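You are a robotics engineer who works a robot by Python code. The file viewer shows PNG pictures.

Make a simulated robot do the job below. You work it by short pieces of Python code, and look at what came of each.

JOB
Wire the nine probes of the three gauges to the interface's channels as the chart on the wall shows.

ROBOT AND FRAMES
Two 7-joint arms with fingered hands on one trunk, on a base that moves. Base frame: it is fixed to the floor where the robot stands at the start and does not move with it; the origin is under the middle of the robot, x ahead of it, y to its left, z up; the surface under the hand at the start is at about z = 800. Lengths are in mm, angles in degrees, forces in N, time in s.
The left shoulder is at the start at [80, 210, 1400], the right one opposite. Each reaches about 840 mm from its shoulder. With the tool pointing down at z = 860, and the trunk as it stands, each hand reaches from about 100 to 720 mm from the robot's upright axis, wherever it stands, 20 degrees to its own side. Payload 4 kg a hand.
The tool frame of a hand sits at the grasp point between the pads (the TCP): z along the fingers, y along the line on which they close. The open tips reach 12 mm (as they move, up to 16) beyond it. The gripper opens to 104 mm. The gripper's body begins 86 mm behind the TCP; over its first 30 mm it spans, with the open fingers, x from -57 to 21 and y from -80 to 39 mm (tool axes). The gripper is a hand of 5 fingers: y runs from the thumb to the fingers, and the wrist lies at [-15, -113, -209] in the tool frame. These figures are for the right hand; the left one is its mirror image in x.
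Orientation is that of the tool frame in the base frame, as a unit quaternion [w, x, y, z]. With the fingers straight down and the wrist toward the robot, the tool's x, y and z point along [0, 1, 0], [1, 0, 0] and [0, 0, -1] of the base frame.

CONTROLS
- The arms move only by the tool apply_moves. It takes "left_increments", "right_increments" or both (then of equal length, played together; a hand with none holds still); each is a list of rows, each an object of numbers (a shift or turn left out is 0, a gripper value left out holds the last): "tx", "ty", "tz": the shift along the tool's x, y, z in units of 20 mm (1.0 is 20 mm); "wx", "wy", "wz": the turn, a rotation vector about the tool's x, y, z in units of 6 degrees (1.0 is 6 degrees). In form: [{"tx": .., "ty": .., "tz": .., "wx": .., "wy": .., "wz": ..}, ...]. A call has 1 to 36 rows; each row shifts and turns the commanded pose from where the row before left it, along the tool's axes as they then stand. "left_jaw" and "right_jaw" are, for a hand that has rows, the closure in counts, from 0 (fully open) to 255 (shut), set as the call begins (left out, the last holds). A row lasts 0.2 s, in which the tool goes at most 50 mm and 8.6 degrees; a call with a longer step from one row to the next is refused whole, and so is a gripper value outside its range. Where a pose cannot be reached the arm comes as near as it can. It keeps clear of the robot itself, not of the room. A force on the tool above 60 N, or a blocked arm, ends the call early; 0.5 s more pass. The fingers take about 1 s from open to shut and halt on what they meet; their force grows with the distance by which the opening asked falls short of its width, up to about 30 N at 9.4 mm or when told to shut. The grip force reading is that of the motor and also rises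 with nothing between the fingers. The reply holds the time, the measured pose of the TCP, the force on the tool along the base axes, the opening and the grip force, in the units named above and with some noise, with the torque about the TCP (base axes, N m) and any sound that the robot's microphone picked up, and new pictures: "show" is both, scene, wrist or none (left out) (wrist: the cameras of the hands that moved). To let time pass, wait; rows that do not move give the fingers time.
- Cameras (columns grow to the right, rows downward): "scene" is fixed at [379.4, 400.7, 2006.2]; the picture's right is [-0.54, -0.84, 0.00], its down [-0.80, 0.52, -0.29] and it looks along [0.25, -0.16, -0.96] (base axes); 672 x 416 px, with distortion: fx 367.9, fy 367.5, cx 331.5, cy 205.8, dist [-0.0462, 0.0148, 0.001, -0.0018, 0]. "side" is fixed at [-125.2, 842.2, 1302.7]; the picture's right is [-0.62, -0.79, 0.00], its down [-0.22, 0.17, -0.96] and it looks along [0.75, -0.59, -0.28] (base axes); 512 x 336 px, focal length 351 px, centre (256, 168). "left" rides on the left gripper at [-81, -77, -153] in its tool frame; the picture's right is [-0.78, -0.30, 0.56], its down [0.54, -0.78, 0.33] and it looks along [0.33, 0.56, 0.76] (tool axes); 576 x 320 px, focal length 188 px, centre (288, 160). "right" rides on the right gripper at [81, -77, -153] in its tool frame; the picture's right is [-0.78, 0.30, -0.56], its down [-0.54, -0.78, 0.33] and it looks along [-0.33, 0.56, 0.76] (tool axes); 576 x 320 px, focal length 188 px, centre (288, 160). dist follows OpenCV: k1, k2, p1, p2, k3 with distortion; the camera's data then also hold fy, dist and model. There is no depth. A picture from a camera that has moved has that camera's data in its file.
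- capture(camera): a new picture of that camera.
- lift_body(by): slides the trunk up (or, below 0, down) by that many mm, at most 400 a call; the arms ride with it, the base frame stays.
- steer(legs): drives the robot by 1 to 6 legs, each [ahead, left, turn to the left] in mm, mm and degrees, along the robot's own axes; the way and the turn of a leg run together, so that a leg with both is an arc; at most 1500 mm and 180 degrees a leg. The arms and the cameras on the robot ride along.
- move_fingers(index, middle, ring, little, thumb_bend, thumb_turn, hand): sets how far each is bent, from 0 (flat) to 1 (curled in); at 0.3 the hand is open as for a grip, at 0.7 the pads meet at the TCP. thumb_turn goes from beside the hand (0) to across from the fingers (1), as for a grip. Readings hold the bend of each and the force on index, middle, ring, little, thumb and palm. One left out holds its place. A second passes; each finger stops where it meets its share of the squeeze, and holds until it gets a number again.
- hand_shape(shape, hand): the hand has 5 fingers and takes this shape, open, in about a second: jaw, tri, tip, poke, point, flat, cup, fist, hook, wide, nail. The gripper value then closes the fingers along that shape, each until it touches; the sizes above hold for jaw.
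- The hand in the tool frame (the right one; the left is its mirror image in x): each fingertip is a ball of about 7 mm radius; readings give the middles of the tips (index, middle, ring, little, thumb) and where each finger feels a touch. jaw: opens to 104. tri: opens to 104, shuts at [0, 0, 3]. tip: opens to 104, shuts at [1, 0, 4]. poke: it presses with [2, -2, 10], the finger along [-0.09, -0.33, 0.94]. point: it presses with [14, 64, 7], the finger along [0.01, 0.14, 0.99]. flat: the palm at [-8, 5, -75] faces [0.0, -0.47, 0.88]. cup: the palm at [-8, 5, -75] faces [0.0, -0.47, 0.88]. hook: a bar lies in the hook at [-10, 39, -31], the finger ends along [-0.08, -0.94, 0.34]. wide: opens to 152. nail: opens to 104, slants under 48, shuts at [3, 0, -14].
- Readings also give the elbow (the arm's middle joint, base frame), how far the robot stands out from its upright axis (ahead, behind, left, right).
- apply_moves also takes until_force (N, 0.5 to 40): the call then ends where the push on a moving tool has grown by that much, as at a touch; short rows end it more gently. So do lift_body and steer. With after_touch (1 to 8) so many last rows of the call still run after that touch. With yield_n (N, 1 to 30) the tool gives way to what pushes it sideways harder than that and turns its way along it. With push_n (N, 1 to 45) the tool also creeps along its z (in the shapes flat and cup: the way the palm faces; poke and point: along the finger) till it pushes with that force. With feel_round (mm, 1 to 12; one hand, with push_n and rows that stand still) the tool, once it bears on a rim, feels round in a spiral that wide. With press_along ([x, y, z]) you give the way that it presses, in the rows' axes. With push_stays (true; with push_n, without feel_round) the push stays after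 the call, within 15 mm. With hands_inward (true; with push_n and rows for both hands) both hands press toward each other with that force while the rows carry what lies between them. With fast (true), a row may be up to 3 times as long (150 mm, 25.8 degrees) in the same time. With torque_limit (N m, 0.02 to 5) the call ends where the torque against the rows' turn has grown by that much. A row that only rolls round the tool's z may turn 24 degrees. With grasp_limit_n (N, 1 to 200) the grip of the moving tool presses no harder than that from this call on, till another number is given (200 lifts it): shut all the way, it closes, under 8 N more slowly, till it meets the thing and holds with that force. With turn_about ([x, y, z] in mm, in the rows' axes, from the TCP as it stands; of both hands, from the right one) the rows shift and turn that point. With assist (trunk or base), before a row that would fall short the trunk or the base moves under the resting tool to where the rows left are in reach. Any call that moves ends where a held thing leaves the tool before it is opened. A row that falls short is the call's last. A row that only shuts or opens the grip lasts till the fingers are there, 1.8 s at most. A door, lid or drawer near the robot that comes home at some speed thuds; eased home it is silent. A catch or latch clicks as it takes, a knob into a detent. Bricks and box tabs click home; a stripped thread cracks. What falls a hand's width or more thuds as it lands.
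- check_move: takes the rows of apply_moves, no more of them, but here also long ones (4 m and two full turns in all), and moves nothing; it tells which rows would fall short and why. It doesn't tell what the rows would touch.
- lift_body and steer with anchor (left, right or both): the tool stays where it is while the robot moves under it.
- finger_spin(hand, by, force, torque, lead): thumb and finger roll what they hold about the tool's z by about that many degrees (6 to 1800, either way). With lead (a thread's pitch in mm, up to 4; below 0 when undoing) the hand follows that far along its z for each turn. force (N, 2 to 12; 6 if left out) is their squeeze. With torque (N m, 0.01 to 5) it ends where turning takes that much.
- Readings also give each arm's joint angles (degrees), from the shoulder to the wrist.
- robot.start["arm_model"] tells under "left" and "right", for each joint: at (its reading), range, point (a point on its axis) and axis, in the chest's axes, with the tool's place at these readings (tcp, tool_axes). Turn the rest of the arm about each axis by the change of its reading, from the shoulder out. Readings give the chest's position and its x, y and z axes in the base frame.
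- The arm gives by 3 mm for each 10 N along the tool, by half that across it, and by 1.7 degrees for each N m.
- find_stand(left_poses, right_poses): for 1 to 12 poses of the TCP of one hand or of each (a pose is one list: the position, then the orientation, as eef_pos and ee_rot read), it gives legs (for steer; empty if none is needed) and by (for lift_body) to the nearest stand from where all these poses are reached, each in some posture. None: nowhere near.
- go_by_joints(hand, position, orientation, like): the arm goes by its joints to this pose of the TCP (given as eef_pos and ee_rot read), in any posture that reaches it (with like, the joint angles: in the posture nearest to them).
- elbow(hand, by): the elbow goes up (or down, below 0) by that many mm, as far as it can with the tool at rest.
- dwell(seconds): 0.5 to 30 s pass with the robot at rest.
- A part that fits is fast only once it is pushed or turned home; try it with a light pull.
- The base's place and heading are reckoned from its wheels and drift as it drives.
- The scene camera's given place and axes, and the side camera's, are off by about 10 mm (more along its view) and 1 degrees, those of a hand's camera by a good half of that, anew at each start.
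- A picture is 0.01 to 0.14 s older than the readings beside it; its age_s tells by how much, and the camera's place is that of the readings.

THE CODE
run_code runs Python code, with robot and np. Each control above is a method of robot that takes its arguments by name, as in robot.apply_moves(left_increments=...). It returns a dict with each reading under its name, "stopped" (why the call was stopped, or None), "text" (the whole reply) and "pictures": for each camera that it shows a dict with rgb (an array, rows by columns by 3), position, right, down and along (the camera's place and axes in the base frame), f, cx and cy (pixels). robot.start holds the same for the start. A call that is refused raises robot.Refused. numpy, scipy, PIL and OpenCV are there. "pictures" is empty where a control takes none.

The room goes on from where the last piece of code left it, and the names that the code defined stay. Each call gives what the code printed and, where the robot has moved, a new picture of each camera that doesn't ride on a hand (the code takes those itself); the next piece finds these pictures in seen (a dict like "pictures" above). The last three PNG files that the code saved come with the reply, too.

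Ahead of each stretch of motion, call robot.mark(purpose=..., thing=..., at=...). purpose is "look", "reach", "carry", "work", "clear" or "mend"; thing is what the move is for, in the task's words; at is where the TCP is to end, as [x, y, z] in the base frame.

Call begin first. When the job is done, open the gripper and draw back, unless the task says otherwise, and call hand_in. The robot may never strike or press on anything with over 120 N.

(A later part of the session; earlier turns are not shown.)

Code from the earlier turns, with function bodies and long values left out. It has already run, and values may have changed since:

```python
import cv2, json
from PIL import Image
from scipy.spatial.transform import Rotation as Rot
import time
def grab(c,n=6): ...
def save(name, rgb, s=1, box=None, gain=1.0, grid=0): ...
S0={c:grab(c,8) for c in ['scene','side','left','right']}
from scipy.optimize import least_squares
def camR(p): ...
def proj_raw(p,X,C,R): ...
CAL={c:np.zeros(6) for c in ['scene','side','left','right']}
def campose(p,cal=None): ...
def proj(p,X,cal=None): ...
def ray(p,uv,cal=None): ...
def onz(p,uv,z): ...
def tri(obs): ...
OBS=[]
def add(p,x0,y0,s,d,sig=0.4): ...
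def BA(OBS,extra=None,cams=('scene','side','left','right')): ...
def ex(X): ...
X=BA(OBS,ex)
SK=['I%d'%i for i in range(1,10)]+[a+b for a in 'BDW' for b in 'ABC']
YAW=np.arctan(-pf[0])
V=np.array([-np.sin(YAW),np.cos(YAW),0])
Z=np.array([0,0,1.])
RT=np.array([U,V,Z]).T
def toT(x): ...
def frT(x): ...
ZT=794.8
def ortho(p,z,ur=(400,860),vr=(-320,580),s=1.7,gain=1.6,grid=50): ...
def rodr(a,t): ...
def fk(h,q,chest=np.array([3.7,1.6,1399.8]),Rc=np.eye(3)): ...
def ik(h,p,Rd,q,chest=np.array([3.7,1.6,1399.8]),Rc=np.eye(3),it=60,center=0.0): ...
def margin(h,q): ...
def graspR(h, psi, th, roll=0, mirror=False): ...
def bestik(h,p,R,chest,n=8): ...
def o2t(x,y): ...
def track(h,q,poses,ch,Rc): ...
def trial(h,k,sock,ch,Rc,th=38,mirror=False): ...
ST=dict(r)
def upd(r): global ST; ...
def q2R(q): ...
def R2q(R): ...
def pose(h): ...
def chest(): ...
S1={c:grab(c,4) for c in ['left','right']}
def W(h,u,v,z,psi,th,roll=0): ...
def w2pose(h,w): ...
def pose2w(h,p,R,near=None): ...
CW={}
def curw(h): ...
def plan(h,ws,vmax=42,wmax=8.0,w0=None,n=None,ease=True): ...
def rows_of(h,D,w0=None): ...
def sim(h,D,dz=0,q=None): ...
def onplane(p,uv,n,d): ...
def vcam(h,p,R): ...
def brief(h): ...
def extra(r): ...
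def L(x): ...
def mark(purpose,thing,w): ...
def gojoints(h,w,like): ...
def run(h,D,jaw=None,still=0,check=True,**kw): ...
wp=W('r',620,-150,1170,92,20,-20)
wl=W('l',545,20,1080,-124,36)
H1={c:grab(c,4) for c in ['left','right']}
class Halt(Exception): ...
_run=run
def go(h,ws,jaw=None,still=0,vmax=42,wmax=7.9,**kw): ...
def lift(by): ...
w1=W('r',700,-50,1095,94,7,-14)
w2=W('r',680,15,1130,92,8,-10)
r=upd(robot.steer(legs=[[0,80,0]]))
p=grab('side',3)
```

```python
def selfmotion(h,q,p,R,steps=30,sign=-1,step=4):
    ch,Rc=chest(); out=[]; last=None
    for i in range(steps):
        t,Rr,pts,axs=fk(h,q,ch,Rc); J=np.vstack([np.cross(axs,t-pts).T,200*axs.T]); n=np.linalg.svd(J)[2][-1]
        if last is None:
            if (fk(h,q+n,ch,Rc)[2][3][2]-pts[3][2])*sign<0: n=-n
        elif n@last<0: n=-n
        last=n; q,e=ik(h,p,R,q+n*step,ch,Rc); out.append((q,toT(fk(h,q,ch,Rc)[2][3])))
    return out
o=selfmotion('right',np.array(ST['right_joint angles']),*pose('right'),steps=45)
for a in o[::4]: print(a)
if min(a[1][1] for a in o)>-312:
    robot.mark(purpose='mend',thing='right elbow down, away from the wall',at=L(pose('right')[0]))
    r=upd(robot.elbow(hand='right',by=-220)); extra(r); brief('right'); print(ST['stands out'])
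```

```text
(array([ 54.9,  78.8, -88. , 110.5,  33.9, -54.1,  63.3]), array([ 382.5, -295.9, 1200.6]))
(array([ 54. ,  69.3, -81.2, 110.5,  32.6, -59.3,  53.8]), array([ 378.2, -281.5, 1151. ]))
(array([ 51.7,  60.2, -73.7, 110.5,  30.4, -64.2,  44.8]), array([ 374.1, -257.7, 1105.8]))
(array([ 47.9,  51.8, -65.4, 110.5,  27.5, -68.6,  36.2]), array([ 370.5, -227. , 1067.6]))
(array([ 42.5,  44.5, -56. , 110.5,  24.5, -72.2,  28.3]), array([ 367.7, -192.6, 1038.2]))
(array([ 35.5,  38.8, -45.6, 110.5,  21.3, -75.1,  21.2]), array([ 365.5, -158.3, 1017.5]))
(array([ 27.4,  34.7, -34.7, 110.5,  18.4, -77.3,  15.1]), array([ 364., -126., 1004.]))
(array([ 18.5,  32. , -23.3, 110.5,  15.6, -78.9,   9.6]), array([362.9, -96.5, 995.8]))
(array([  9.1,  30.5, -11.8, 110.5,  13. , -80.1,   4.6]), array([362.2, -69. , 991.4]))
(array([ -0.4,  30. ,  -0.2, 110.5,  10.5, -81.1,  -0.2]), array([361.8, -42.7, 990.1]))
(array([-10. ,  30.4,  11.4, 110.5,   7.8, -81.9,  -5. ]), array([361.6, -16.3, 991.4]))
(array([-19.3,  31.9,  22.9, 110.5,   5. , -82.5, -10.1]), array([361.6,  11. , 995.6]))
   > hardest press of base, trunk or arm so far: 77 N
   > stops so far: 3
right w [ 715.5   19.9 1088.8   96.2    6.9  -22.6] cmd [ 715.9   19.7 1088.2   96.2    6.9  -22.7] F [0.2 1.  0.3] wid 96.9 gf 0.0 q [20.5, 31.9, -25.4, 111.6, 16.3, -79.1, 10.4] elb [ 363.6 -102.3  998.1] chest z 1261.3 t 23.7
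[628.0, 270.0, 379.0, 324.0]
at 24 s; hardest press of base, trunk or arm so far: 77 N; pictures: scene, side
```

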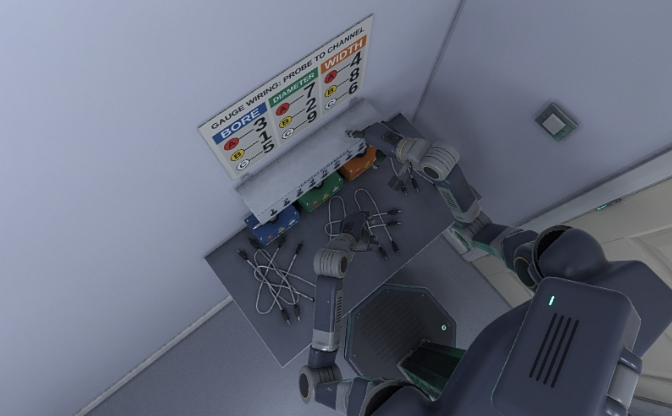

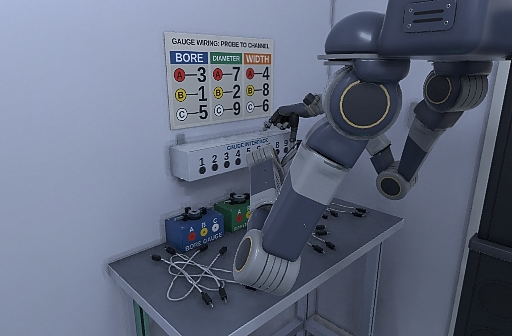

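```python
def pred(h,ws,**k):
    D=plan(h,ws,**k); o=sim(h,D)
    print(' pred',h,'n',len(D),'q',o[-1][0],'err',round(max(a[1] for a in o),1),'minmargin',round(min(margin(h,a[0]).min() for a in o)),'elb',o[-1][2],'elb vmin',round(min(a[2][1] for a in o)),'elb zmin',round(min(a[2][2] for a in o)),'wrist',o[-1][3])
    return o
CW['right']=curw('right')
w1=W('r',655,-35,1090,94,12,-22); wp=W('r',625,-130,1040,92,18,-22)
mark('clear','right hand aside from the leads',wp)
pred('right',[w1]); go('right',[w1],vmax=30)
if toT(np.array(ST['right_elbow']))[1]>-200:
    pred('right',[wp]); go('right',[wp],vmax=30)
print(ST['stands out'])
H2={c:grab(c,4) for c in ['left','right']}
save('a.png',H2['left']['rgb'],2.7,None,1.7,20)
save('b.png',H2['right']['rgb'],2.7,None,1.7,20)
```

```text
pred right n 3 q [ 32.5  24.6 -21.6 121.8  28.4 -84.9   3.7] err 0.0 minmargin 25 elb [ 317.6 -109.4  980.4] elb vmin -109 elb zmin 980 wrist [ 478.7 -105.7 1234.2]
   > right joints allow a turn about the tool's z of: [60.0, -210.0]
   > hardest press of base, trunk or arm so far: 77 N
   > stops so far: 3
right w [ 654.1  -35.4 1089.6   94.1   12.1  -22.2] cmd [ 655.  -35. 1090.   94.   12.  -22.] F [-0.4 -0.2 -0.4] wid 96.9 gf 0.0 q [31.3, 23.9, -19.0, 122.5, 28.9, -85.6, 2.3] elb [ 317.3 -102.9  979.4] chest z 1261.3 t 27.2
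 pred right n 4 q [ 48.1  16.1 -11.8 114.8  48.4 -84.4 -18.1] err 0.0 minmargin 26 elb [270.6 -96.2 967.4] elb vmin -104 elb zmin 967 wrist [ 449.8 -215.1 1177.6]
   > right joints allow a turn about the tool's z of: [80.0, -190.0]
   > hardest press of base, trunk or arm so far: 77 N
   > stops so far: 3
right w [ 621.9 -131.5 1039.2   92.    18.1  -22.3] cmd [ 625. -130. 1040.   92.   18.  -22.] F [-0.8  0.1 -0.1] wid 96.9 gf 0.1 q [45.9, 15.5, -7.8, 115.2, 49.0, -85.5, -19.6] elb [272.3 -88.5 966.3] chest z 1261.3 t 29.5
[536.0, 270.0, 379.0, 439.0]
at 34 s; hardest press of base, trunk or arm so far: 77 N; pictures: scene, side, a.png, b.png
```

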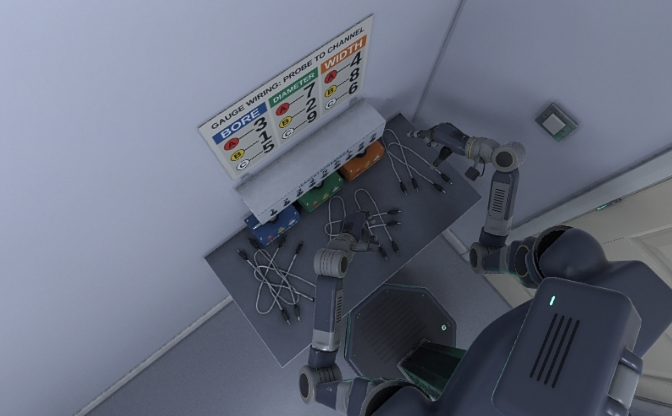

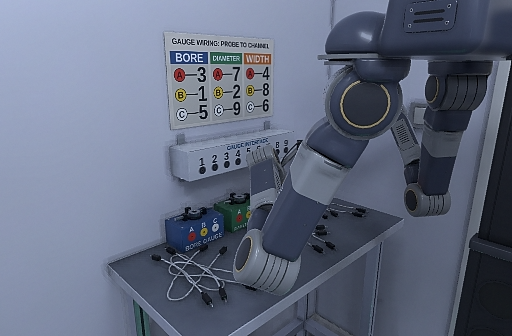

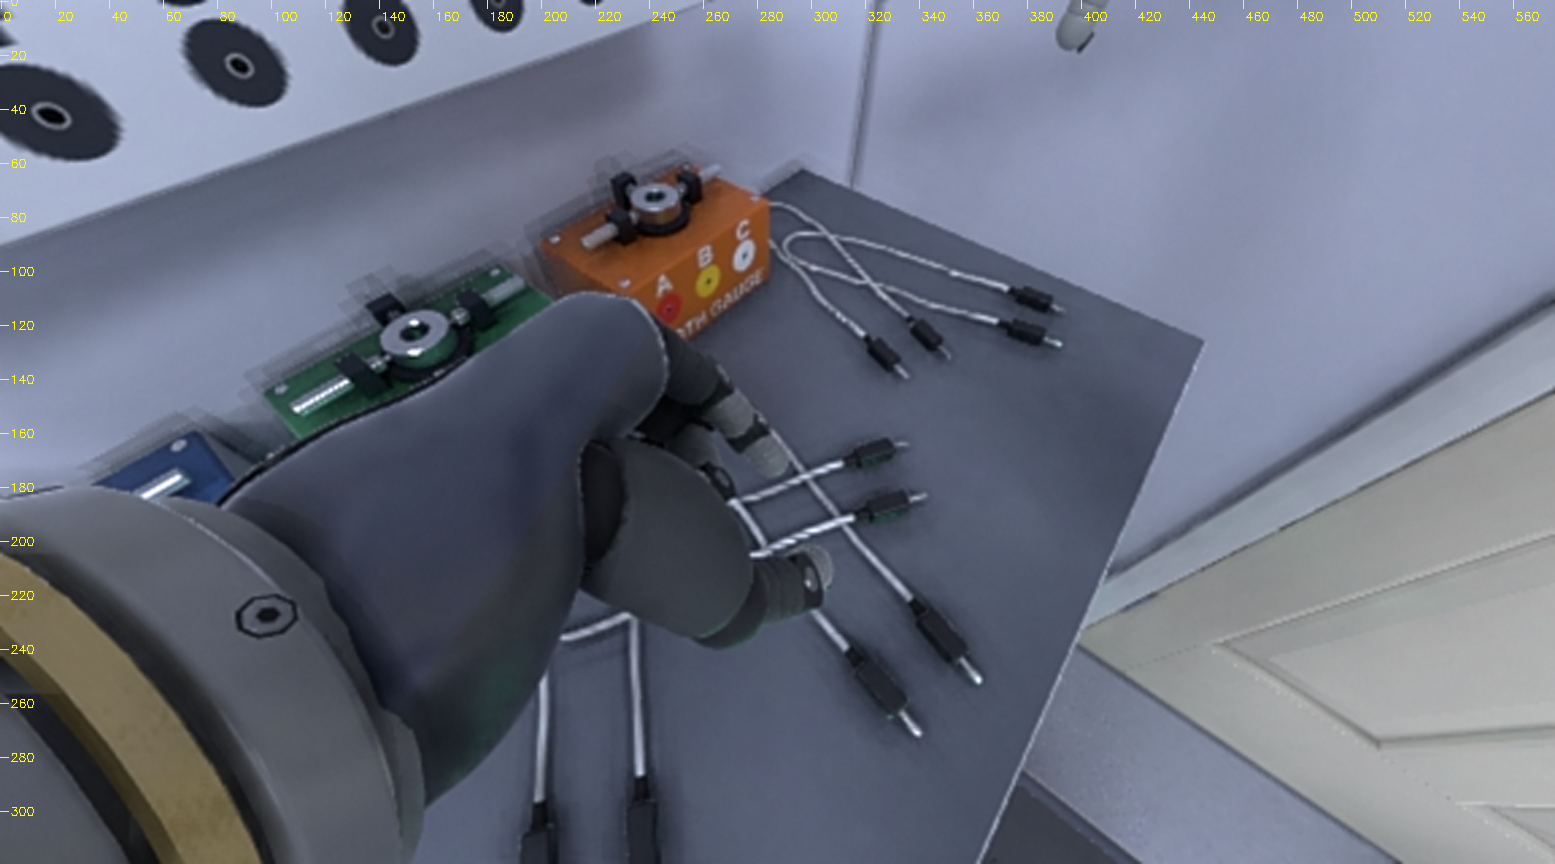

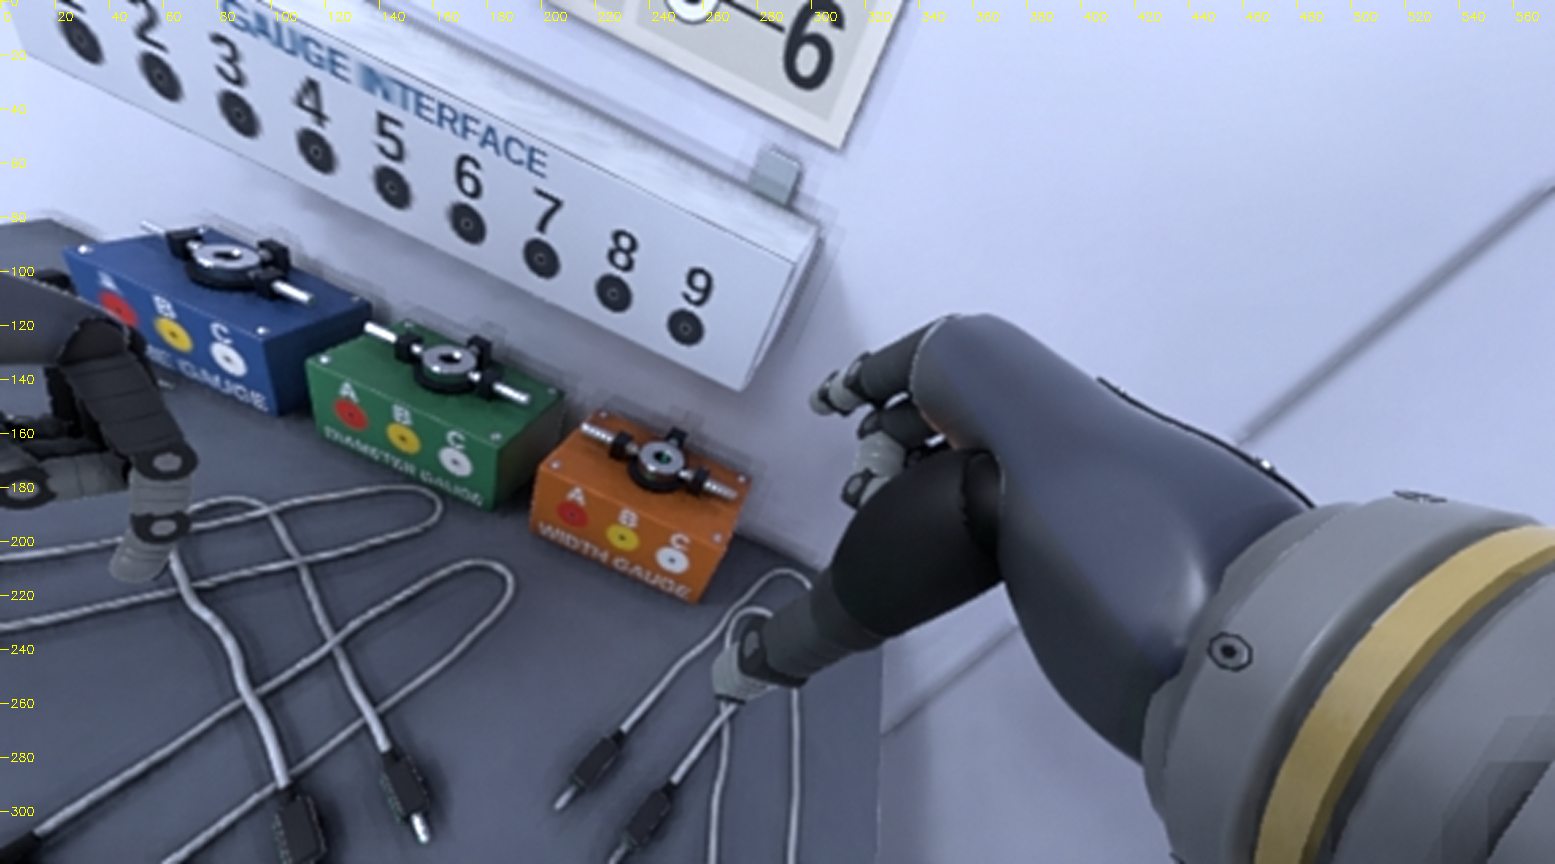

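```python
from scipy.ndimage import map_coordinates, gaussian_filter
def samp(p,Pw):
    uv=proj(p,Pw)-0.5; im=np.asarray(p['rgb'],float)
    ok=(uv[:,0]>=0)&(uv[:,0]<=im.shape[1]-1)&(uv[:,1]>=0)&(uv[:,1]<=im.shape[0]-1)
    return np.stack([map_coordinates(im[...,c],[uv[:,1],uv[:,0]],order=1,mode='nearest') for c in range(3)],1),ok
def findsock(p,c0,search=8):
    C,R=campose(p)
    if (c0-C)@R[:,2]<30: return None
    ang=np.linspace(0,2*np.pi,48,endpoint=False); dirs=np.outer(np.cos(ang),V)+np.outer(np.sin(ang),Z)
    g=np.arange(-search-16,search+16.01,0.5); a,b=np.meshgrid(g,g)
    col,ok=samp(p,c0+np.outer(a.ravel(),V)+np.outer(b.ravel(),Z)); 
    if ok.mean()<0.45: return None
    im=gaussian_filter(col.reshape(len(g),len(g),3),(1,1,0)); ok=ok.reshape(len(g),len(g))
    def at(x,y): return np.stack([map_coordinates(im[...,c],[(y-g[0])*2,(x-g[0])*2],order=1,mode='nearest') for c in range(3)],-1)
    s=np.arange(-search,search+.1,1.); sx,sy=np.meshgrid(s,s); sx=sx.ravel()[:,None]; sy=sy.ravel()[:,None]
    d=at(sx+9.5*np.cos(ang),sy+9.5*np.sin(ang))-at(sx+14.5*np.cos(ang),sy+14.5*np.sin(ang))
    m=np.median(d,1); i=np.argmax(np.linalg.norm(d.mean(1),axis=1)); c=np.array([sx[i,0],sy[i,0]]); dc=m[i]
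    if np.linalg.norm(dc)<15: return None
    dc=dc/np.linalg.norm(dc); rr=np.arange(7.5,16,0.1)
    for it in range(3):
        prof=at(c[0]+np.outer(np.cos(ang),rr),c[1]+np.outer(np.sin(ang),rr))@dc
        gr=-gaussian_filter(prof,(0,5),order=(0,1),mode='nearest'); j=gr.argmax(1); st=gr.max(1)
        pts=c+np.stack([np.cos(ang),np.sin(ang)],1)*rr[j][:,None]
        inside=map_coordinates(ok.astype(float),[(pts[:,1]-g[0])*2,(pts[:,0]-g[0])*2],order=1)>0.99
        good=(j>0)&(j<len(rr)-1)&(st>0.35*np.median(st))&inside
        if good.sum()<20: return None
        f=least_squares(lambda v:np.linalg.norm(pts[good]-v[:2],axis=1)-v[2],[*c,12],loss='cauchy',f_scale=0.3); c=f.x[:2]
    q=(np.abs(f.fun)<0.6).sum()/48
    return proj(p,c0+c[0]*V+c[1]*Z)[0],q,f.x[2],c
for nm,S in [('S0',S0),('S1',S1),('H1',H1),('H2',H2)]:
    for h in ['left','right']:
        s=''
        for k in SK:
            o=findsock(S[h],X[k])
            if o and o[1]>0.6: s+=' %s(%.1f %.1f q%.1f r%.1f)'%(k,*o[3],o[1],o[2])
        print(nm,h,s)
```

```text
S0 left  I2(-0.7 -0.4 q0.6 r10.3) I3(-0.3 -0.6 q0.9 r10.1) I4(0.0 -0.6 q0.6 r10.7) I5(-0.4 -0.4 q0.7 r10.4) I6(-0.6 -0.5 q0.8 r10.5) I7(-0.6 -0.3 q0.6 r10.5)
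S0 right  I1(-0.8 -0.6 q0.7 r10.1) I2(-0.8 -0.4 q0.6 r10.2) I4(0.2 -1.4 q0.7 r10.3) I5(-0.2 -0.7 q0.8 r10.1) I6(-0.4 -0.3 q0.7 r10.2) I7(-0.6 -0.6 q0.6 r10.1) I8(-0.4 -0.7 q0.6 r10.0) I9(-0.3 0.3 q0.6 r10.4)
S1 left  I1(-5.1 -1.3 q0.7 r10.5) I2(-5.6 -2.0 q0.6 r10.3) I3(-5.6 -2.1 q0.6 r10.9) I4(-6.3 -3.2 q0.9 r10.7) I5(-6.4 -2.9 q0.8 r10.6) DB(-6.1 -4.6 q0.6 r13.4)
S1 right 
H1 left  I6(-2.8 4.8 q1.0 r11.6) I7(-4.5 4.8 q1.0 r11.5) I8(-6.0 4.6 q0.7 r11.4) WC(-8.7 -2.3 q0.9 r13.4)
H1 right  I3(0.5 0.8 q0.9 r11.2) I4(0.4 0.4 q1.0 r11.2) I5(-0.7 0.7 q1.0 r11.0) I6(-1.3 0.7 q1.0 r11.1) I7(-2.2 0.7 q1.0 r11.0) I8(-2.9 0.4 q1.0 r11.0) I9(-3.4 0.2 q1.0 r11.0) BC(-0.7 -1.1 q0.9 r13.1) DA(-1.0 -2.4 q0.8 r13.3) DB(-1.6 -2.3 q0.8 r13.0) DC(-2.1 -2.1 q0.8 r13.2) WB(-3.7 -3.9 q0.8 r13.0) WC(-4.6 -4.7 q0.8 r13.2)
H2 left  I4(-3.7 3.6 q0.7 r11.5) I5(-5.0 3.7 q1.0 r11.5) I6(-6.4 3.8 q0.7 r11.6) WB(-10.8 -2.4 q0.8 r13.2) WC(-12.3 -2.8 q0.6 r13.3)
H2 right  I1(1.6 2.0 q1.0 r10.9) I2(1.0 1.9 q0.9 r11.0) I3(1.6 1.6 q0.9 r11.0) I4(1.8 1.5 q1.0 r10.9) I5(1.0 1.6 q1.0 r10.9) I6(0.4 1.5 q1.0 r10.9) I7(-0.0 1.7 q1.0 r10.9) I8(-0.3 1.4 q1.0 r10.9) I9(-0.5 1.3 q1.0 r10.9) BA(1.0 0.5 q0.6 r12.4) BB(1.6 -0.1 q0.7 r13.1) BC(0.3 0.1 q0.8 r13.3) DA(0.2 -0.4 q0.9 r13.1) DB(-0.1 -0.3 q0.8 r13.2) DC(-0.4 -0.1 q0.9 r13.1) WB(-0.7 -1.2 q0.7 r12.9) WC(-1.1 -1.5 q0.9 r13.3)
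at 34 s; hardest press of base, trunk or arm so far: 77 N; pictures: none, as the robot has not moved
```

```python
XT={k:toT(v) for k,v in X.items()}
STAND={0:np.array([np.degrees(YAW),0,0.]),1:np.array([np.degrees(YAW),0,0.]),2:np.array([np.degrees(YAW),0,0.]),3:np.array([np.degrees(YAW),0,0.])}
for S,k in [(S0,0),(S1,1),(H1,2),(H2,3)]:
    for c in S: S[c]['stand']=k
CUR=3
def Rz(a): a=np.radians(a); return np.array([[np.cos(a),-np.sin(a),0],[np.sin(a),np.cos(a),0],[0,0,1]])
def setstand(k):
    global CUR,YAW,RT,OFF
    CUR=k; YAW=np.radians(STAND[k][0]); RT=Rz(STAND[k][0]); OFF=np.array([*STAND[k][1:3],0])
setstand(3)
def toT(x): return (np.asarray(x)-OFF)@RT
def frT(x): return np.asarray(x)@RT.T+OFF
U=np.array([1.,0,0]); V=np.array([0,1.,0])
def campose(p,cal=None,st=None,nz=None):
    d=CAL[p['name']] if cal is None else cal
    nz=p.get('nz') if nz is None else nz
    if nz is not None: d=d+nz
    s=STAND[p['stand']] if st is None else st
    if 'R0' not in p: p['R0']=camR(p)
    R=p['R0']; C=p['position']+R@d[:3]; R=R@Rot.from_rotvec(np.radians(d[3:])).as_matrix(); Q=Rz(s[0])
    return (C-[s[1],s[2],0])@Q,Q.T@R
_grab=grab
def grab(c,n=4):
    q=_grab(c,n); q['stand']=0 if c in('scene','side') else CUR
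    if c in('left','right'): q['tool']=pose(c)
    return q
def ortho(p,z,ur=(400,860),vr=(-320,580),s=1.7,gain=1.6,grid=50):
    us=np.arange(ur[1],ur[0],-1/s); vs=np.arange(vr[1],vr[0],-1/s)
    uu,vv=np.meshgrid(us,vs,indexing='ij')
    Pw=np.stack([uu.ravel(),vv.ravel(),np.full(uu.size,z)],1); C,R=campose(p)
    uv=(proj(p,Pw)-0.5); uv[(Pw-C)@R[:,2]<10]=-50; uv=uv.reshape(uu.shape+(2,)).astype(np.float32)
    a=cv2.remap(np.asarray(p['rgb'],np.float32),uv[...,0],uv[...,1],cv2.INTER_CUBIC)
    a=np.clip(a*gain,0,255).astype(np.uint8).copy()
    if grid:
        for v in range(int(-(-vr[0]//grid)*grid),int(vr[1]),grid):
            x=int((vr[1]-v)*s); cv2.line(a,(x,0),(x,8),(255,255,0),1); cv2.putText(a,str(v),(x+2,20),0,.4,(255,255,0),1)
        for u in range(int(-(-ur[0]//grid)*grid),int(ur[1]),grid):
            y=int((ur[1]-u)*s); cv2.line(a,(0,y),(8,y),(255,255,0),1); cv2.putText(a,str(u),(10,y+4),0,.4,(255,255,0),1)
    return a
def autosock(p,qmin=0.72,search=8,verbose=False,only=None):
    out={}
    for k in (only or SK):
        o=findsock(p,XT[k],search)
        if o and o[1]>qmin and abs(o[2]-(11.1 if k[0]=='I' else 13.15))<0.7: out[k]=o
    if verbose: print(p['name'],' '.join('%s(%.1f %.1f)'%(k,*o[3]) for k,o in out.items()))
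    return out
def addsock(p,**k):
    for n,o in autosock(p,**k).items(): OBS.append((p,n,o[0],0.25))
add(S1['left'],280,0,5,dict(I1=(466,356),I2=(555,290),I3=(650,221),I4=(751,147),I5=(859,67),BA=(458,604),BB=(519,566),BC=(585,524),DA=(745,421),DB=(820,372),DC=(899,321),WB=(1196,133),WC=(1298,65)),0.35)
add(S1['left'],280,0,5,dict(TBL=(172,707),TFL=(450,1250),M1at=(827,797),M1ae=(831,707),M1be=(945,707),M2at=(1381,741),M2ae=(1287,645),L3at=(825,932),L3ae=(725,872),L3bt=(778,994),L3be=(677,932),L4at=(517,1035),L4ae=(480,953),L4bt=(577,1030)),0.6)
add(S1['right'],0,0,5,dict(TBL=(452,503),L1at=(577,664),L1ae=(512,735),L2ae=(672,888),L2be=(663,1005),L3at=(356,1407),L3ae=(414,1267),L3bt=(210,1422),L3be=(269,1277),M1at=(589,1289),M1ae=(724,1225),M1be=(756,1311),M3ae=(1146,1390),M3be=(1077,1432),M3at=(1191,1463),M3bt=(1122,1506),M2ae=(914,1484),M2be=(983,1539),L4ae=(76,1092),L4be=(171,1167)),0.6)
add(S1['right'],0,0,5,dict(BA=(715,821),BB=(795,860),BC=(876,901),DA=(1036,983),DB=(1102,1017),DC=(1164,1049)),0.45)
add(H1['left'],0,0,2.7,dict(TBR=(757,200),TFR=(1177,396),R1at=(851,440),R1ae=(808,394),R1bt=(899,417),R1be=(857,371),R2at=(1021,401),R2ae=(954,376),R2be=(967,338),M3at=(848,519),M3ae=(771,545),M3bt=(859,585),M2bt=(905,821),M2be=(834,715),M2ae=(756,779)),0.6)
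add(H2['left'],0,0,2.7,dict(TBR=(802,169),TFR=(1204,342),R1at=(907,377),R1ae=(866,337),R1bt=(950,358),R1be=(910,319),R2at=(1061,344),R2ae=(999,322),R2be=(1009,291),M3at=(909,443),M3ae=(843,463),M3bt=(927,495),M3be=(854,517),M2bt=(982,683),M2be=(914,603),M2at=(921,736),M2ae=(849,651),M1ae=(541,801),M1be=(641,775)),0.6)
add(H2['right'],0,0,2.7,dict(M3at=(425,841),M3ae=(386,752),M3be=(283,789),R1at=(555,808),R1ae=(623,731),R1be=(673,783),M2ae=(37,833)),0.6)
add(H1['left'],0,0,2.7,dict(I6=(126,98),I7=(295,54),I8=(426,20),WC=(677,304)),0.3)
add(H2['left'],0,0,2.7,dict(I4=(51,116),I5=(239,66),I6=(384,26),WA=(668,309),WB=(708,281),WC=(744,254)),0.3)
addsock(H1['right']); addsock(H2['right'])
LAY=np.array([747.4,128.,44.2,1027.6,839.1,181.3,42.2,747.4,128.4])
def layout(a):
    d={'I%d'%(i+1):np.array([a[0],a[1]-(i-4)*a[2],a[3]]) for i in range(9)}
    for j,g in enumerate('BDW'):
        for i,s in enumerate('ABC'): d[g+s]=np.array([a[7],a[8]-(j-1)*a[5]-(i-1)*a[6],a[4]])
    return d
def BA2(fixlay=False,show=True):
    global LAY,ZT
    cams=['scene','side','left','right']; pics={}
    for o in OBS: pics.setdefault(id(o[0]),[]).append(o)
    free=sorted({o[1] for o in OBS if o[1] not in SK}); free=[n for n in free if sum(o[1]==n for o in OBS)>=2]
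    names=SK+free; idx={n:i for i,n in enumerate(names)}
    X0=np.array([tri([(o[0],o[2]) for o in OBS if o[1]==n]) for n in free])
    G=[]
    for g in pics.values():
        g=[o for o in g if o[1] in idx]
        G.append((g[0][0],np.array([idx[o[1]] for o in g]),np.array([o[2] for o in g]),np.array([o[3] for o in g])))
    sk=sorted({g[0]['stand'] for g in G}); hp=[g[0] for g in G if g[0]['name'] in('left','right')]
    sg={'scene':[8,8,12,.8,.8,.8],'side':[8,8,12,.8,.8,.8],'left':[4,4,6,.5,.5,.5],'right':[4,4,6,.5,.5,.5]}
    v0=np.concatenate([CAL[c] for c in cams]+[STAND[k] for k in sk]+[LAY]+[p.get('nz',np.zeros(6)) for p in hp]+[X0.ravel()])
    o1=24;o2=o1+3*len(sk);o3=o2+9;o4=o3+6*len(hp)
    tab=[idx[k] for k in ['TBL','TBR','TFL','TFR']]; ex_=[idx[k] for k in free if k[-1] in 'et' and k[0] in 'MR']
    def f(v):
        cal={c:v[6*i:6*i+6] for i,c in enumerate(cams)}; st={k:v[o1+3*i:o1+3*i+3] for i,k in enumerate(sk)}; a=v[o2:o3]
        nz={id(p):v[o3+6*i:o3+6*i+6] for i,p in enumerate(hp)}; lay=layout(a); P=np.vstack([[lay[k] for k in SK],v[o4:].reshape(-1,3)]); r=[]
        for p,ii,uv,s in G:
            C,R=campose(p,cal[p['name']],st[p['stand']],nz.get(id(p),np.zeros(6))); r.append(((proj_raw(p,P[ii],C,R)-uv)/s[:,None]).ravel())
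        for c in cams: r.append(cal[c]/sg[c])
        r.append((v[o3:o4].reshape(-1,6)/[.6,.6,.6,.15,.15,.15]).ravel())
        r.append([(a[0]-747.4)/.01,(a[1]-128)/.01,(a[7]-a[0])/.5,(a[8]-a[1])/.5])
        r.append((P[tab,2]-P[tab,2].mean())/0.5)
        return np.concatenate(r)
    s=least_squares(f,v0,loss='soft_l1',f_scale=2,x_scale='jac',max_nfev=25); v=s.x
    for i,c in enumerate(cams): CAL[c]=v[6*i:6*i+6].copy()
    for i,k in enumerate(sk): STAND[k]=v[o1+3*i:o1+3*i+3].copy()
    LAY=v[o2:o3].copy(); XT.update(layout(LAY))
    for i,p in enumerate(hp): p['nz']=v[o3+6*i:o3+6*i+6].copy()
    for n,x in zip(free,v[o4:].reshape(-1,3)): XT[n]=x
    setstand(CUR)
    sd=np.sqrt(np.diag(np.linalg.pinv(s.jac.T@s.jac)))
    if show:
        print('rms',np.sqrt(np.mean(s.fun**2)))
        for i,c in enumerate(cams): print(c,np.round(CAL[c],2).tolist(),np.round(sd[6*i:6*i+6],2).tolist())
        print({k:np.round(STAND[k],2).tolist() for k in sk}); print('LAY',np.round(LAY,2).tolist(),np.round(sd[o2:o3],2).tolist())
        print('table z',[round(XT[k][2],1) for k in ['TBL','TBR','TFL','TFR']],'plug z',np.round([XT[k][2] for k in free if k[-1] in 'et' and k[0] in 'MR'],1))
        for p in hp: print(p['name'],p['stand'],np.round(p['nz'],2).tolist())
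t=time.time(); BA2(); print(time.time()-t)
```

```text
rms 0.4562283134460214
scene [-6.61, -0.2, 16.54, 0.39, -0.04, -0.21] [5.16, 5.86, 2.62, 0.29, 0.25, 0.2]
side [1.5, -10.92, -2.95, 0.02, -0.37, 0.05] [3.3, 3.38, 3.61, 0.15, 0.2, 0.12]
left [-5.7, 1.19, 2.37, -0.48, 0.51, -0.18] [1.18, 2.62, 1.37, 0.13, 0.14, 0.16]
right [1.05, 1.88, -6.19, 0.13, -0.14, -0.09] [2.11, 1.74, 1.33, 0.16, 0.14, 0.14]
{0: [6.12, -5.31, 1.83], 1: [5.95, -4.83, 0.1], 2: [5.95, -8.69, -0.79], 3: [6.01, -8.54, -1.52]}
LAY [747.4, 128.0, 43.99, 1034.76, 847.33, 179.89, 41.99, 747.72, 128.03] [0.01, 0.01, 0.13, 2.05, 2.33, 0.52, 0.16, 0.38, 0.23]
table z [np.float64(803.4), np.float64(803.4), np.float64(803.4), np.float64(803.4)] plug z [812.4 811.4 812.  812.1 811.5 812.5 810.6 811.2 812.7 810.7 813.9 810.8 810.5 811.9 811.4 810.8 812.2 812.9 809.9]
left 0 [-0.17, -0.11, -0.27, 0.02, -0.01, 0.05]
right 0 [0.0, 0.0, -0.02, -0.0, 0.01, -0.04]
left 1 [0.14, 0.13, 0.28, 0.07, -0.01, -0.1]
right 1 [0.01, 0.05, 0.05, -0.03, 0.03, 0.0]
left 2 [0.01, 0.16, 0.69, -0.04, 0.04, 0.02]
left 3 [-0.09, -0.16, -0.67, -0.1, 0.02, 0.01]
right 3 [0.34, -0.15, -0.09, 0.01, -0.01, 0.03]
right 2 [-0.33, 0.13, 0.02, 0.03, -0.05, 0.0]
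4.988986492156982
at 34 s; hardest press of base, trunk or arm so far: 77 N; pictures: none, as the robot has not moved
```

```python
def toolT(p):
    t,R=p['tool']; s=STAND[p['stand']]; Q=Rz(s[0]); return (t-[s[1],s[2],0])@Q,Q.T@R
def view(p,box,s,gain=1.8,pts=(),balls=(),lines=(),grid=10):
    x0,y0,x1,y1=box; a=cv2.resize(np.clip(p['rgb'][y0:y1,x0:x1]*gain,0,255),None,fx=s,fy=s,interpolation=cv2.INTER_CUBIC); a=np.clip(a,0,255).astype(np.uint8).copy()
    def px(P): return (proj(p,np.atleast_2d(P))-[x0,y0])*s
    for P in pts: cv2.drawMarker(a,tuple(int(v) for v in px(P)[0]),(255,0,0),cv2.MARKER_CROSS,10,1)
    C,R=campose(p)
    for P,r_ in balls:
        d=(P-C)/np.linalg.norm(P-C); e1=np.cross(d,R[:,0]); e1/=np.linalg.norm(e1); e2=np.cross(d,e1); t=np.linspace(0,6.283,40)
        cv2.polylines(a,[px(P+r_*(np.outer(np.cos(t),e1)+np.outer(np.sin(t),e2))).astype(np.int32)],True,(0,255,0),1)
    for Ls in lines: cv2.polylines(a,[px(np.array(Ls)).astype(np.int32)],False,(255,80,0),1)
    if grid:
        for x in range(-(-x0//grid)*grid,x1,grid):
            X_=int((x-x0)*s); cv2.line(a,(X_,0),(X_,8),(255,255,0),1); cv2.putText(a,str(x),(X_+2,20),0,.35,(255,255,0),1)
        for y in range(-(-y0//grid)*grid,y1,grid):
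            Y_=int((y-y0)*s); cv2.line(a,(0,Y_),(8,Y_),(255,255,0),1); cv2.putText(a,str(y),(10,Y_+4),0,.35,(255,255,0),1)
    return a
def tips(p,h,hp=None):
    t,R=toolT(hp or p); return [(t+R@np.array(ST[h+'_fingertips'][i]),7) for i in (0,4)]
def out(name,*ims):
    H=max(i.shape[0] for i in ims); Image.fromarray(np.hstack([np.pad(i,((0,H-i.shape[0]),(0,4),(0,0))) for i in ims])).save(name)
for h in ['left','right']: H2[h]['tool']=pose(h)
out('a.png',view(H2['left'],(255,140,355,240),10,2,balls=tips(H2['left'],'left')))
out('b.png',view(H2['right'],(250,120,340,275),6,2,balls=tips(H2['right'],'right')),view(H2['right'],(0,150,90,240),8,2,balls=tips(H2['right'],'left',H2['left'])))
out('c.png',view(H2['left'],(300,210,380,285),12,2))
for k in ['M3ae','M3at','M3be','M3bt','M2ae','M2at','M2be','M2bt']: print(k,XT[k])
print(ST['left_fingertips'],ST['right_fingertips'])
```

```text
M3ae [583.3  -3.1 812.7]
M3at [557.9 -46.3 810.7]
M3be [555.3  25.  813.9]
M3bt [529.1 -16.7 810.8]
M2ae [515.4  91.4 811.5]
M2at [464.9 101.9 812.5]
M2be [501.5  46.7 810.6]
M2bt [452.4  60.9 811.2]
[[-0.3, 21.2, 3.9], [8.7, -4.5, -47.0], [26.1, -7.4, -55.2], [35.4, -7.5, -62.4], [0.0, -23.2, 3.2]] [[0.8, 56.9, 2.2], [-9.3, -3.6, -47.0], [-24.9, -7.2, -55.1], [-36.2, -8.2, -61.5], [-0.8, -58.7, 2.0]]
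at 34 s; hardest press of base, trunk or arm so far: 77 N; pictures: a.png, b.png, c.png
```

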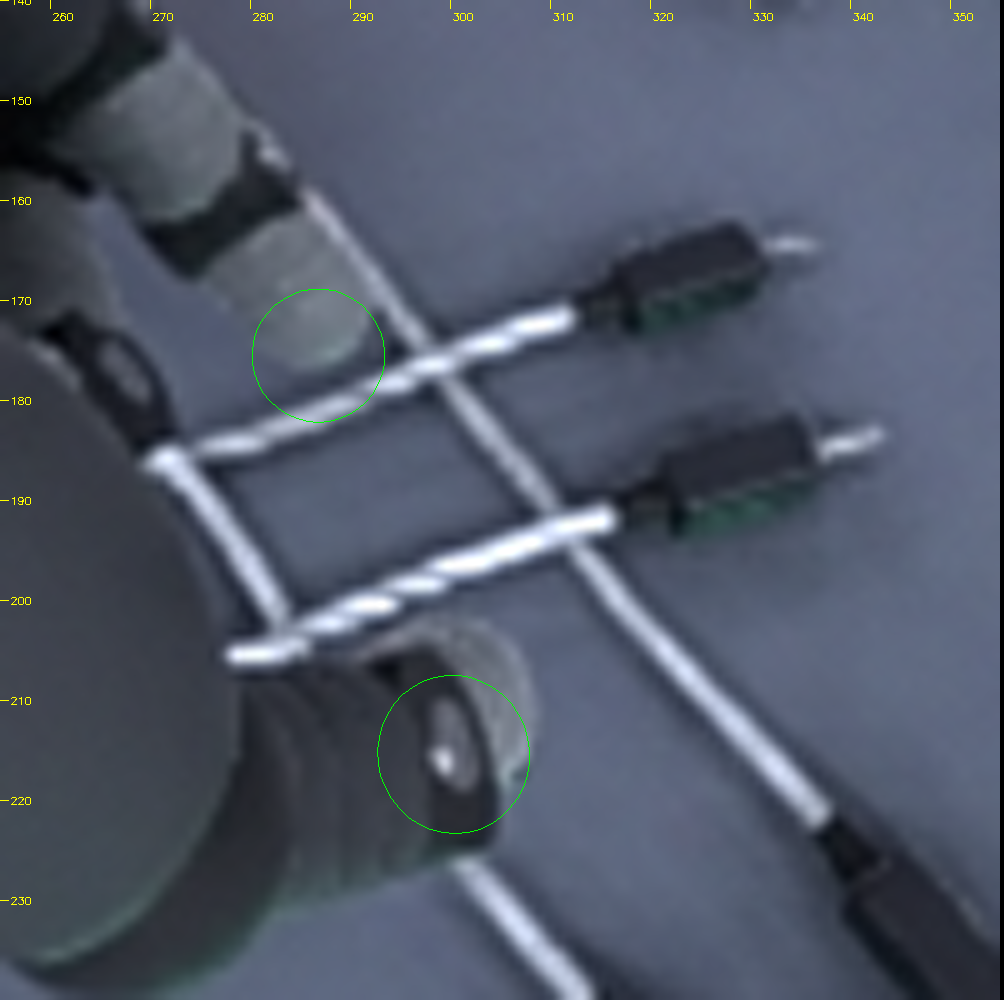

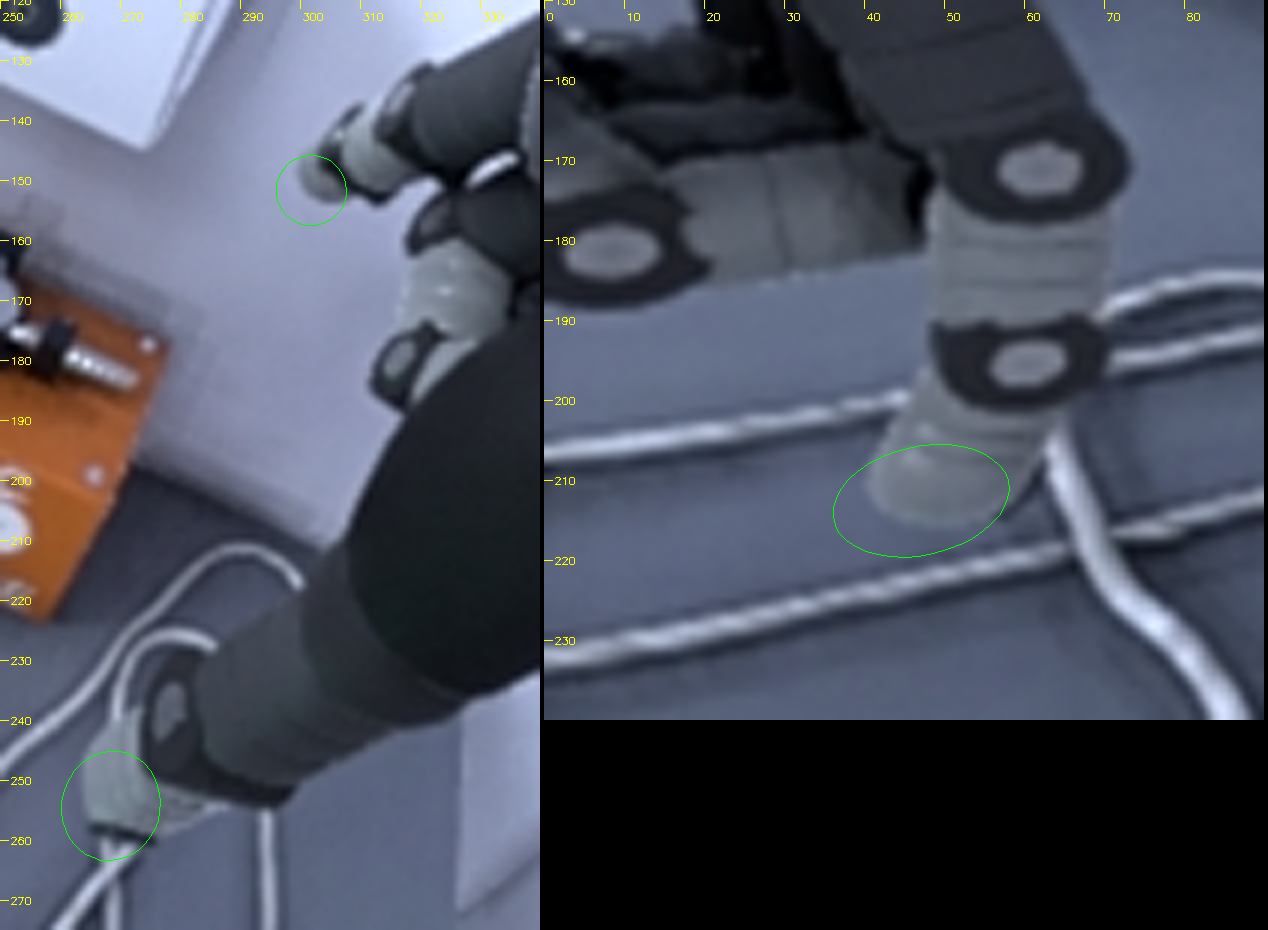

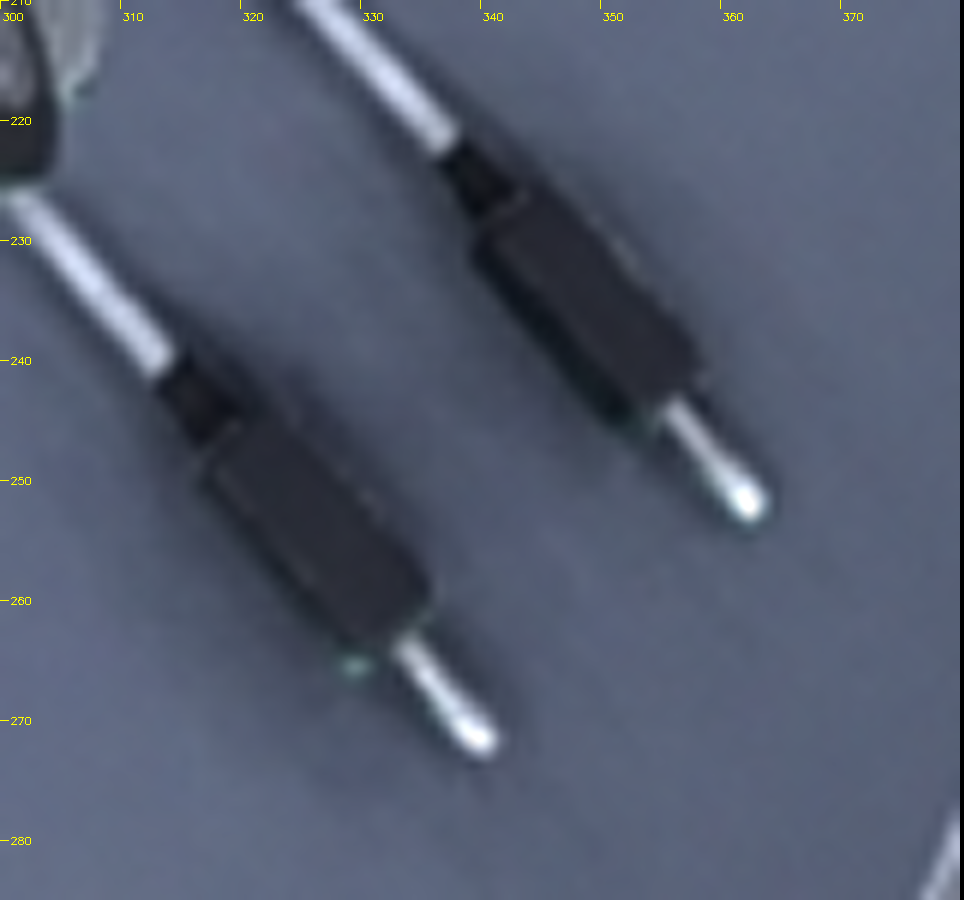

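```python
import inspect
TOBS=[(H2['left'],H2['left'],np.array([-0.3,21.2,3.9]),np.array([285.7,170.8]),1.0),(H2['left'],H2['left'],np.array([0,-23.2,3.2]),np.array([301,209.5]),1.0),
      (H2['right'],H2['right'],np.array([0.8,56.9,2.2]),np.array([304.2,148.5]),1.0),(H2['right'],H2['right'],np.array([-.8,-58.7,2.0]),np.array([271,251.5]),1.0),
      (H2['right'],H2['left'],np.array([-0.3,21.2,3.9]),np.array([51.5,209.3]),2.0)]
ZOBS=[]
def BA2(show=True):
    global LAY,ZT
    cams=['scene','side','left','right']; pics={}
    for o in OBS: pics.setdefault(id(o[0]),[]).append(o)
    free=sorted({o[1] for o in OBS if o[1] not in SK}); free=[n for n in free if sum(o[1]==n for o in OBS)>=2]
    names=SK+free; idx={n:i for i,n in enumerate(names)}
    X0=np.array([tri([(o[0],o[2]) for o in OBS if o[1]==n]) for n in free])
    G=[]
    for g in pics.values():
        g=[o for o in g if o[1] in idx]
        G.append((g[0][0],np.array([idx[o[1]] for o in g]),np.array([o[2] for o in g]),np.array([o[3] for o in g])))
    sk=sorted({g[0]['stand'] for g in G}); hp=[g[0] for g in G if g[0]['name'] in('left','right')]
    sg={'scene':[8,8,12,.8,.8,.8],'side':[8,8,12,.8,.8,.8],'left':[4,4,6,.5,.5,.5],'right':[4,4,6,.5,.5,.5]}
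    v0=np.concatenate([CAL[c] for c in cams]+[STAND[k] for k in sk]+[LAY]+[p.get('nz',np.zeros(6)) for p in hp]+[X0.ravel()])
    o1=24;o2=o1+3*len(sk);o3=o2+9;o4=o3+6*len(hp)
    tab=[idx[k] for k in ['TBL','TBR','TFL','TFR']]
    def f(v):
        cal={c:v[6*i:6*i+6] for i,c in enumerate(cams)}; st={k:v[o1+3*i:o1+3*i+3] for i,k in enumerate(sk)}; a=v[o2:o3]
        nz={id(p):v[o3+6*i:o3+6*i+6] for i,p in enumerate(hp)}; lay=layout(a); P=np.vstack([[lay[k] for k in SK],v[o4:].reshape(-1,3)]); r=[]
        for p,ii,uv,s in G:
            C,R=campose(p,cal[p['name']],st[p['stand']],nz.get(id(p),np.zeros(6))); r.append(((proj_raw(p,P[ii],C,R)-uv)/s[:,None]).ravel())
        for c in cams: r.append(cal[c]/sg[c])
        r.append((v[o3:o4].reshape(-1,6)/[.6,.6,.6,.15,.15,.15]).ravel())
        r.append([(a[0]-747.4)/.01,(a[1]-128)/.01,(a[7]-a[0])/.5,(a[8]-a[1])/.5])
        r.append((P[tab,2]-P[tab,2].mean())/0.5)
        r.append([(P[tab,2].mean()-z)/s for z,s in ZOBS])
        for p,hp_,x,uv,s in TOBS:
            C,R=campose(p,cal[p['name']],np.zeros(3),np.zeros(6)); t,Rt=hp_['tool']; r.append((proj_raw(p,t+Rt@x,C,R)[0]-uv)/s)
        return np.concatenate(r)
    s=least_squares(f,v0,loss='soft_l1',f_scale=2,x_scale='jac',max_nfev=25); v=s.x
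    for i,c in enumerate(cams): CAL[c]=v[6*i:6*i+6].copy()
    for i,k in enumerate(sk): STAND[k]=v[o1+3*i:o1+3*i+3].copy()
    LAY=v[o2:o3].copy(); XT.update(layout(LAY))
    for i,p in enumerate(hp): p['nz']=v[o3+6*i:o3+6*i+6].copy()
    for n,x in zip(free,v[o4:].reshape(-1,3)): XT[n]=x
    old={h:w2pose(h,CW[h]) for h in CW}
    setstand(CUR)
    for h in CW: CW[h]=pose2w(h,*old[h],CW[h])
    ZT=np.mean([XT[k][2] for k in ['TBL','TBR','TFL','TFR']])
    sd=np.sqrt(np.diag(np.linalg.pinv(s.jac.T@s.jac)))
    if show:
        print('rms',np.sqrt(np.mean(s.fun**2)),'tool res',s.fun[-2*len(TOBS):])
        for i,c in enumerate(cams): print(c,np.round(CAL[c],2).tolist(),np.round(sd[6*i:6*i+6],2).tolist())
        print({k:np.round(STAND[k],2).tolist() for k in sk}); print('LAY',np.round(LAY,2).tolist(),np.round(sd[o2:o3],2).tolist())
        print('table z',ZT,'plug z',np.median([XT[k][2] for k in free if k[-1] in 'et' and k[0] in 'MR']))
        for p in hp[-6:]: print(p['name'],p['stand'],np.round(p['nz'],2).tolist())
BA2()
for h in CW: CW[h]=curw(h)
for k in ['M3ae','M3at','M3be','M3bt','M2ae','M2at','M2be','M2bt']: print(k,XT[k])
# plug size from M2b: exit, body back, body front, tip
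p=H2['left']; zc=ZT+7.5
P=[onz(p,(300+x/12,210+y/12),zc) for x,y in [(447,143),(672,402),(757,517)]]
print(np.linalg.norm(P[1]-P[0]),np.linalg.norm(P[2]-P[1]))
P=[onz(p,(300+x/12,210+y/12),zc+7) for x,y in [(480,237),(546,190),(702,355),(640,405)]]
print([np.linalg.norm(P[i]-P[(i+1)%4]) for i in range(4)])
```

```text
rms 0.4689388434650123 tool res [ 0.7  0.4 -1.1  1.1  0.1  1.2  1.1 -0.7 -0.2  0.3]
scene [-7.3, 1.75, 15.2, 0.31, -0.0, -0.2] [5.18, 5.8, 2.32, 0.28, 0.25, 0.18]
side [1.13, -7.63, -8.2, -0.01, -0.33, 0.03] [3.05, 2.83, 2.37, 0.14, 0.18, 0.12]
left [-5.36, 5.95, 2.48, -0.5, 0.53, -0.15] [0.72, 0.8, 1.11, 0.13, 0.13, 0.14]
right [-1.6, 4.07, -6.84, 0.08, -0.15, -0.09] [0.68, 0.78, 0.99, 0.15, 0.12, 0.12]
{0: [6.1, -7.39, 3.34], 1: [5.93, -7.69, 0.93], 2: [5.91, -10.76, 1.53], 3: [6.0, -10.38, 0.82]}
LAY [747.4, 128.0, 44.16, 1031.55, 843.48, 180.55, 42.14, 747.57, 128.04] [0.01, 0.01, 0.11, 1.1, 1.35, 0.44, 0.15, 0.37, 0.22]
table z 799.506407968026 plug z 807.5935897111073
left 1 [0.13, 0.08, 0.22, 0.1, -0.0, -0.11]
right 1 [-0.02, 0.04, 0.03, -0.02, 0.01, 0.01]
left 2 [0.24, -0.07, 0.9, -0.01, 0.08, 0.04]
left 3 [-0.16, -0.22, -0.55, -0.08, 0.0, -0.0]
right 3 [0.22, 0.01, -0.1, -0.0, -0.03, 0.02]
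right 2 [-0.75, -0.02, 0.0, 0.05, -0.06, 0.02]
M3ae [582.6  -3.5 808.8]
M3at [557.  -46.9 806.7]
M3be [554.4  24.6 809.9]
M3bt [528.1 -17.2 806.8]
M2ae [514.4  91.3 807.6]
M2at [463.8 101.8 808.7]
M2be [500.5  46.5 806.7]
M2bt [451.2  60.8 807.4]
38.13348802759091 14.532358730245939
[np.float64(10.721696115716501), np.float64(24.4462288749958), np.float64(10.1738030802578), np.float64(24.718371597369472)]
at 34 s; hardest press of base, trunk or arm so far: 77 N; pictures: none, as the robot has not moved
```

```python
PIN=np.array([0,0,3.7])
def RTl(h,w): return RT.T@graspR(h,*w[3:])
def wat(h,P,psi,th,roll=0,off=PIN):
    w=np.array([0,0,0,psi,th,roll],float); w[:3]=np.array(P)-RTl(h,w)@off; return w
def dirv(psi): return np.array([np.cos(np.radians(psi)),np.sin(np.radians(psi)),0])
g=np.array([541.6,4.3,ZT+8.5]); psi=-122.2
wg=wat('left',g,psi,35)
mark('reach','plug of the lead for DIAMETER B',wg)
wh=wg+[0,0,32,0,0,0]
pred('left',[wh]); go('left',[W('l',543,35,875,-122.6,35.3),wh],jaw=192,vmax=35)
pl=grab('left',3); pr=grab('right',3)
e=np.array([554.4,24.6,809]); t=np.array([528.1,-17.2,807])
out('a.png',view(pl,(255,150,375,270),7,2,pts=[e,t],balls=tips(pl,'left')),view(pr,(60,230,180,320),6,2,pts=[e,t],balls=tips(pr,'left',pl)))
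```

```text
pred left n 5 q [ 16.8  23.9 -71.8  82.7  40.1 -43.8  26. ] err 0.0 minmargin 49 elb [345.4 424.3 985.1] elb vmin 424 elb zmin 985 wrist [ 517.3  178.4 1005.8]
   > left joints allow a turn about the tool's z of: [120.0, -160.0]
   > hardest press of base, trunk or arm so far: 77 N
   > stops so far: 3
left w [ 541.8    7.3  843.7 -122.    35.1    0. ] cmd [ 542.7    6.1  843.  -122.2   35.     0. ] F [10.1 -2.2 -0.5] wid 21.8 gf 0.1 q [18.0, 23.8, -73.0, 83.6, 39.9, -43.9, 26.5] elb [344.5 426.8 980.8] chest z 1261.1 t 37.5
at 41 s; hardest press of base, trunk or arm so far: 77 N; pictures: scene, side, a.png
```

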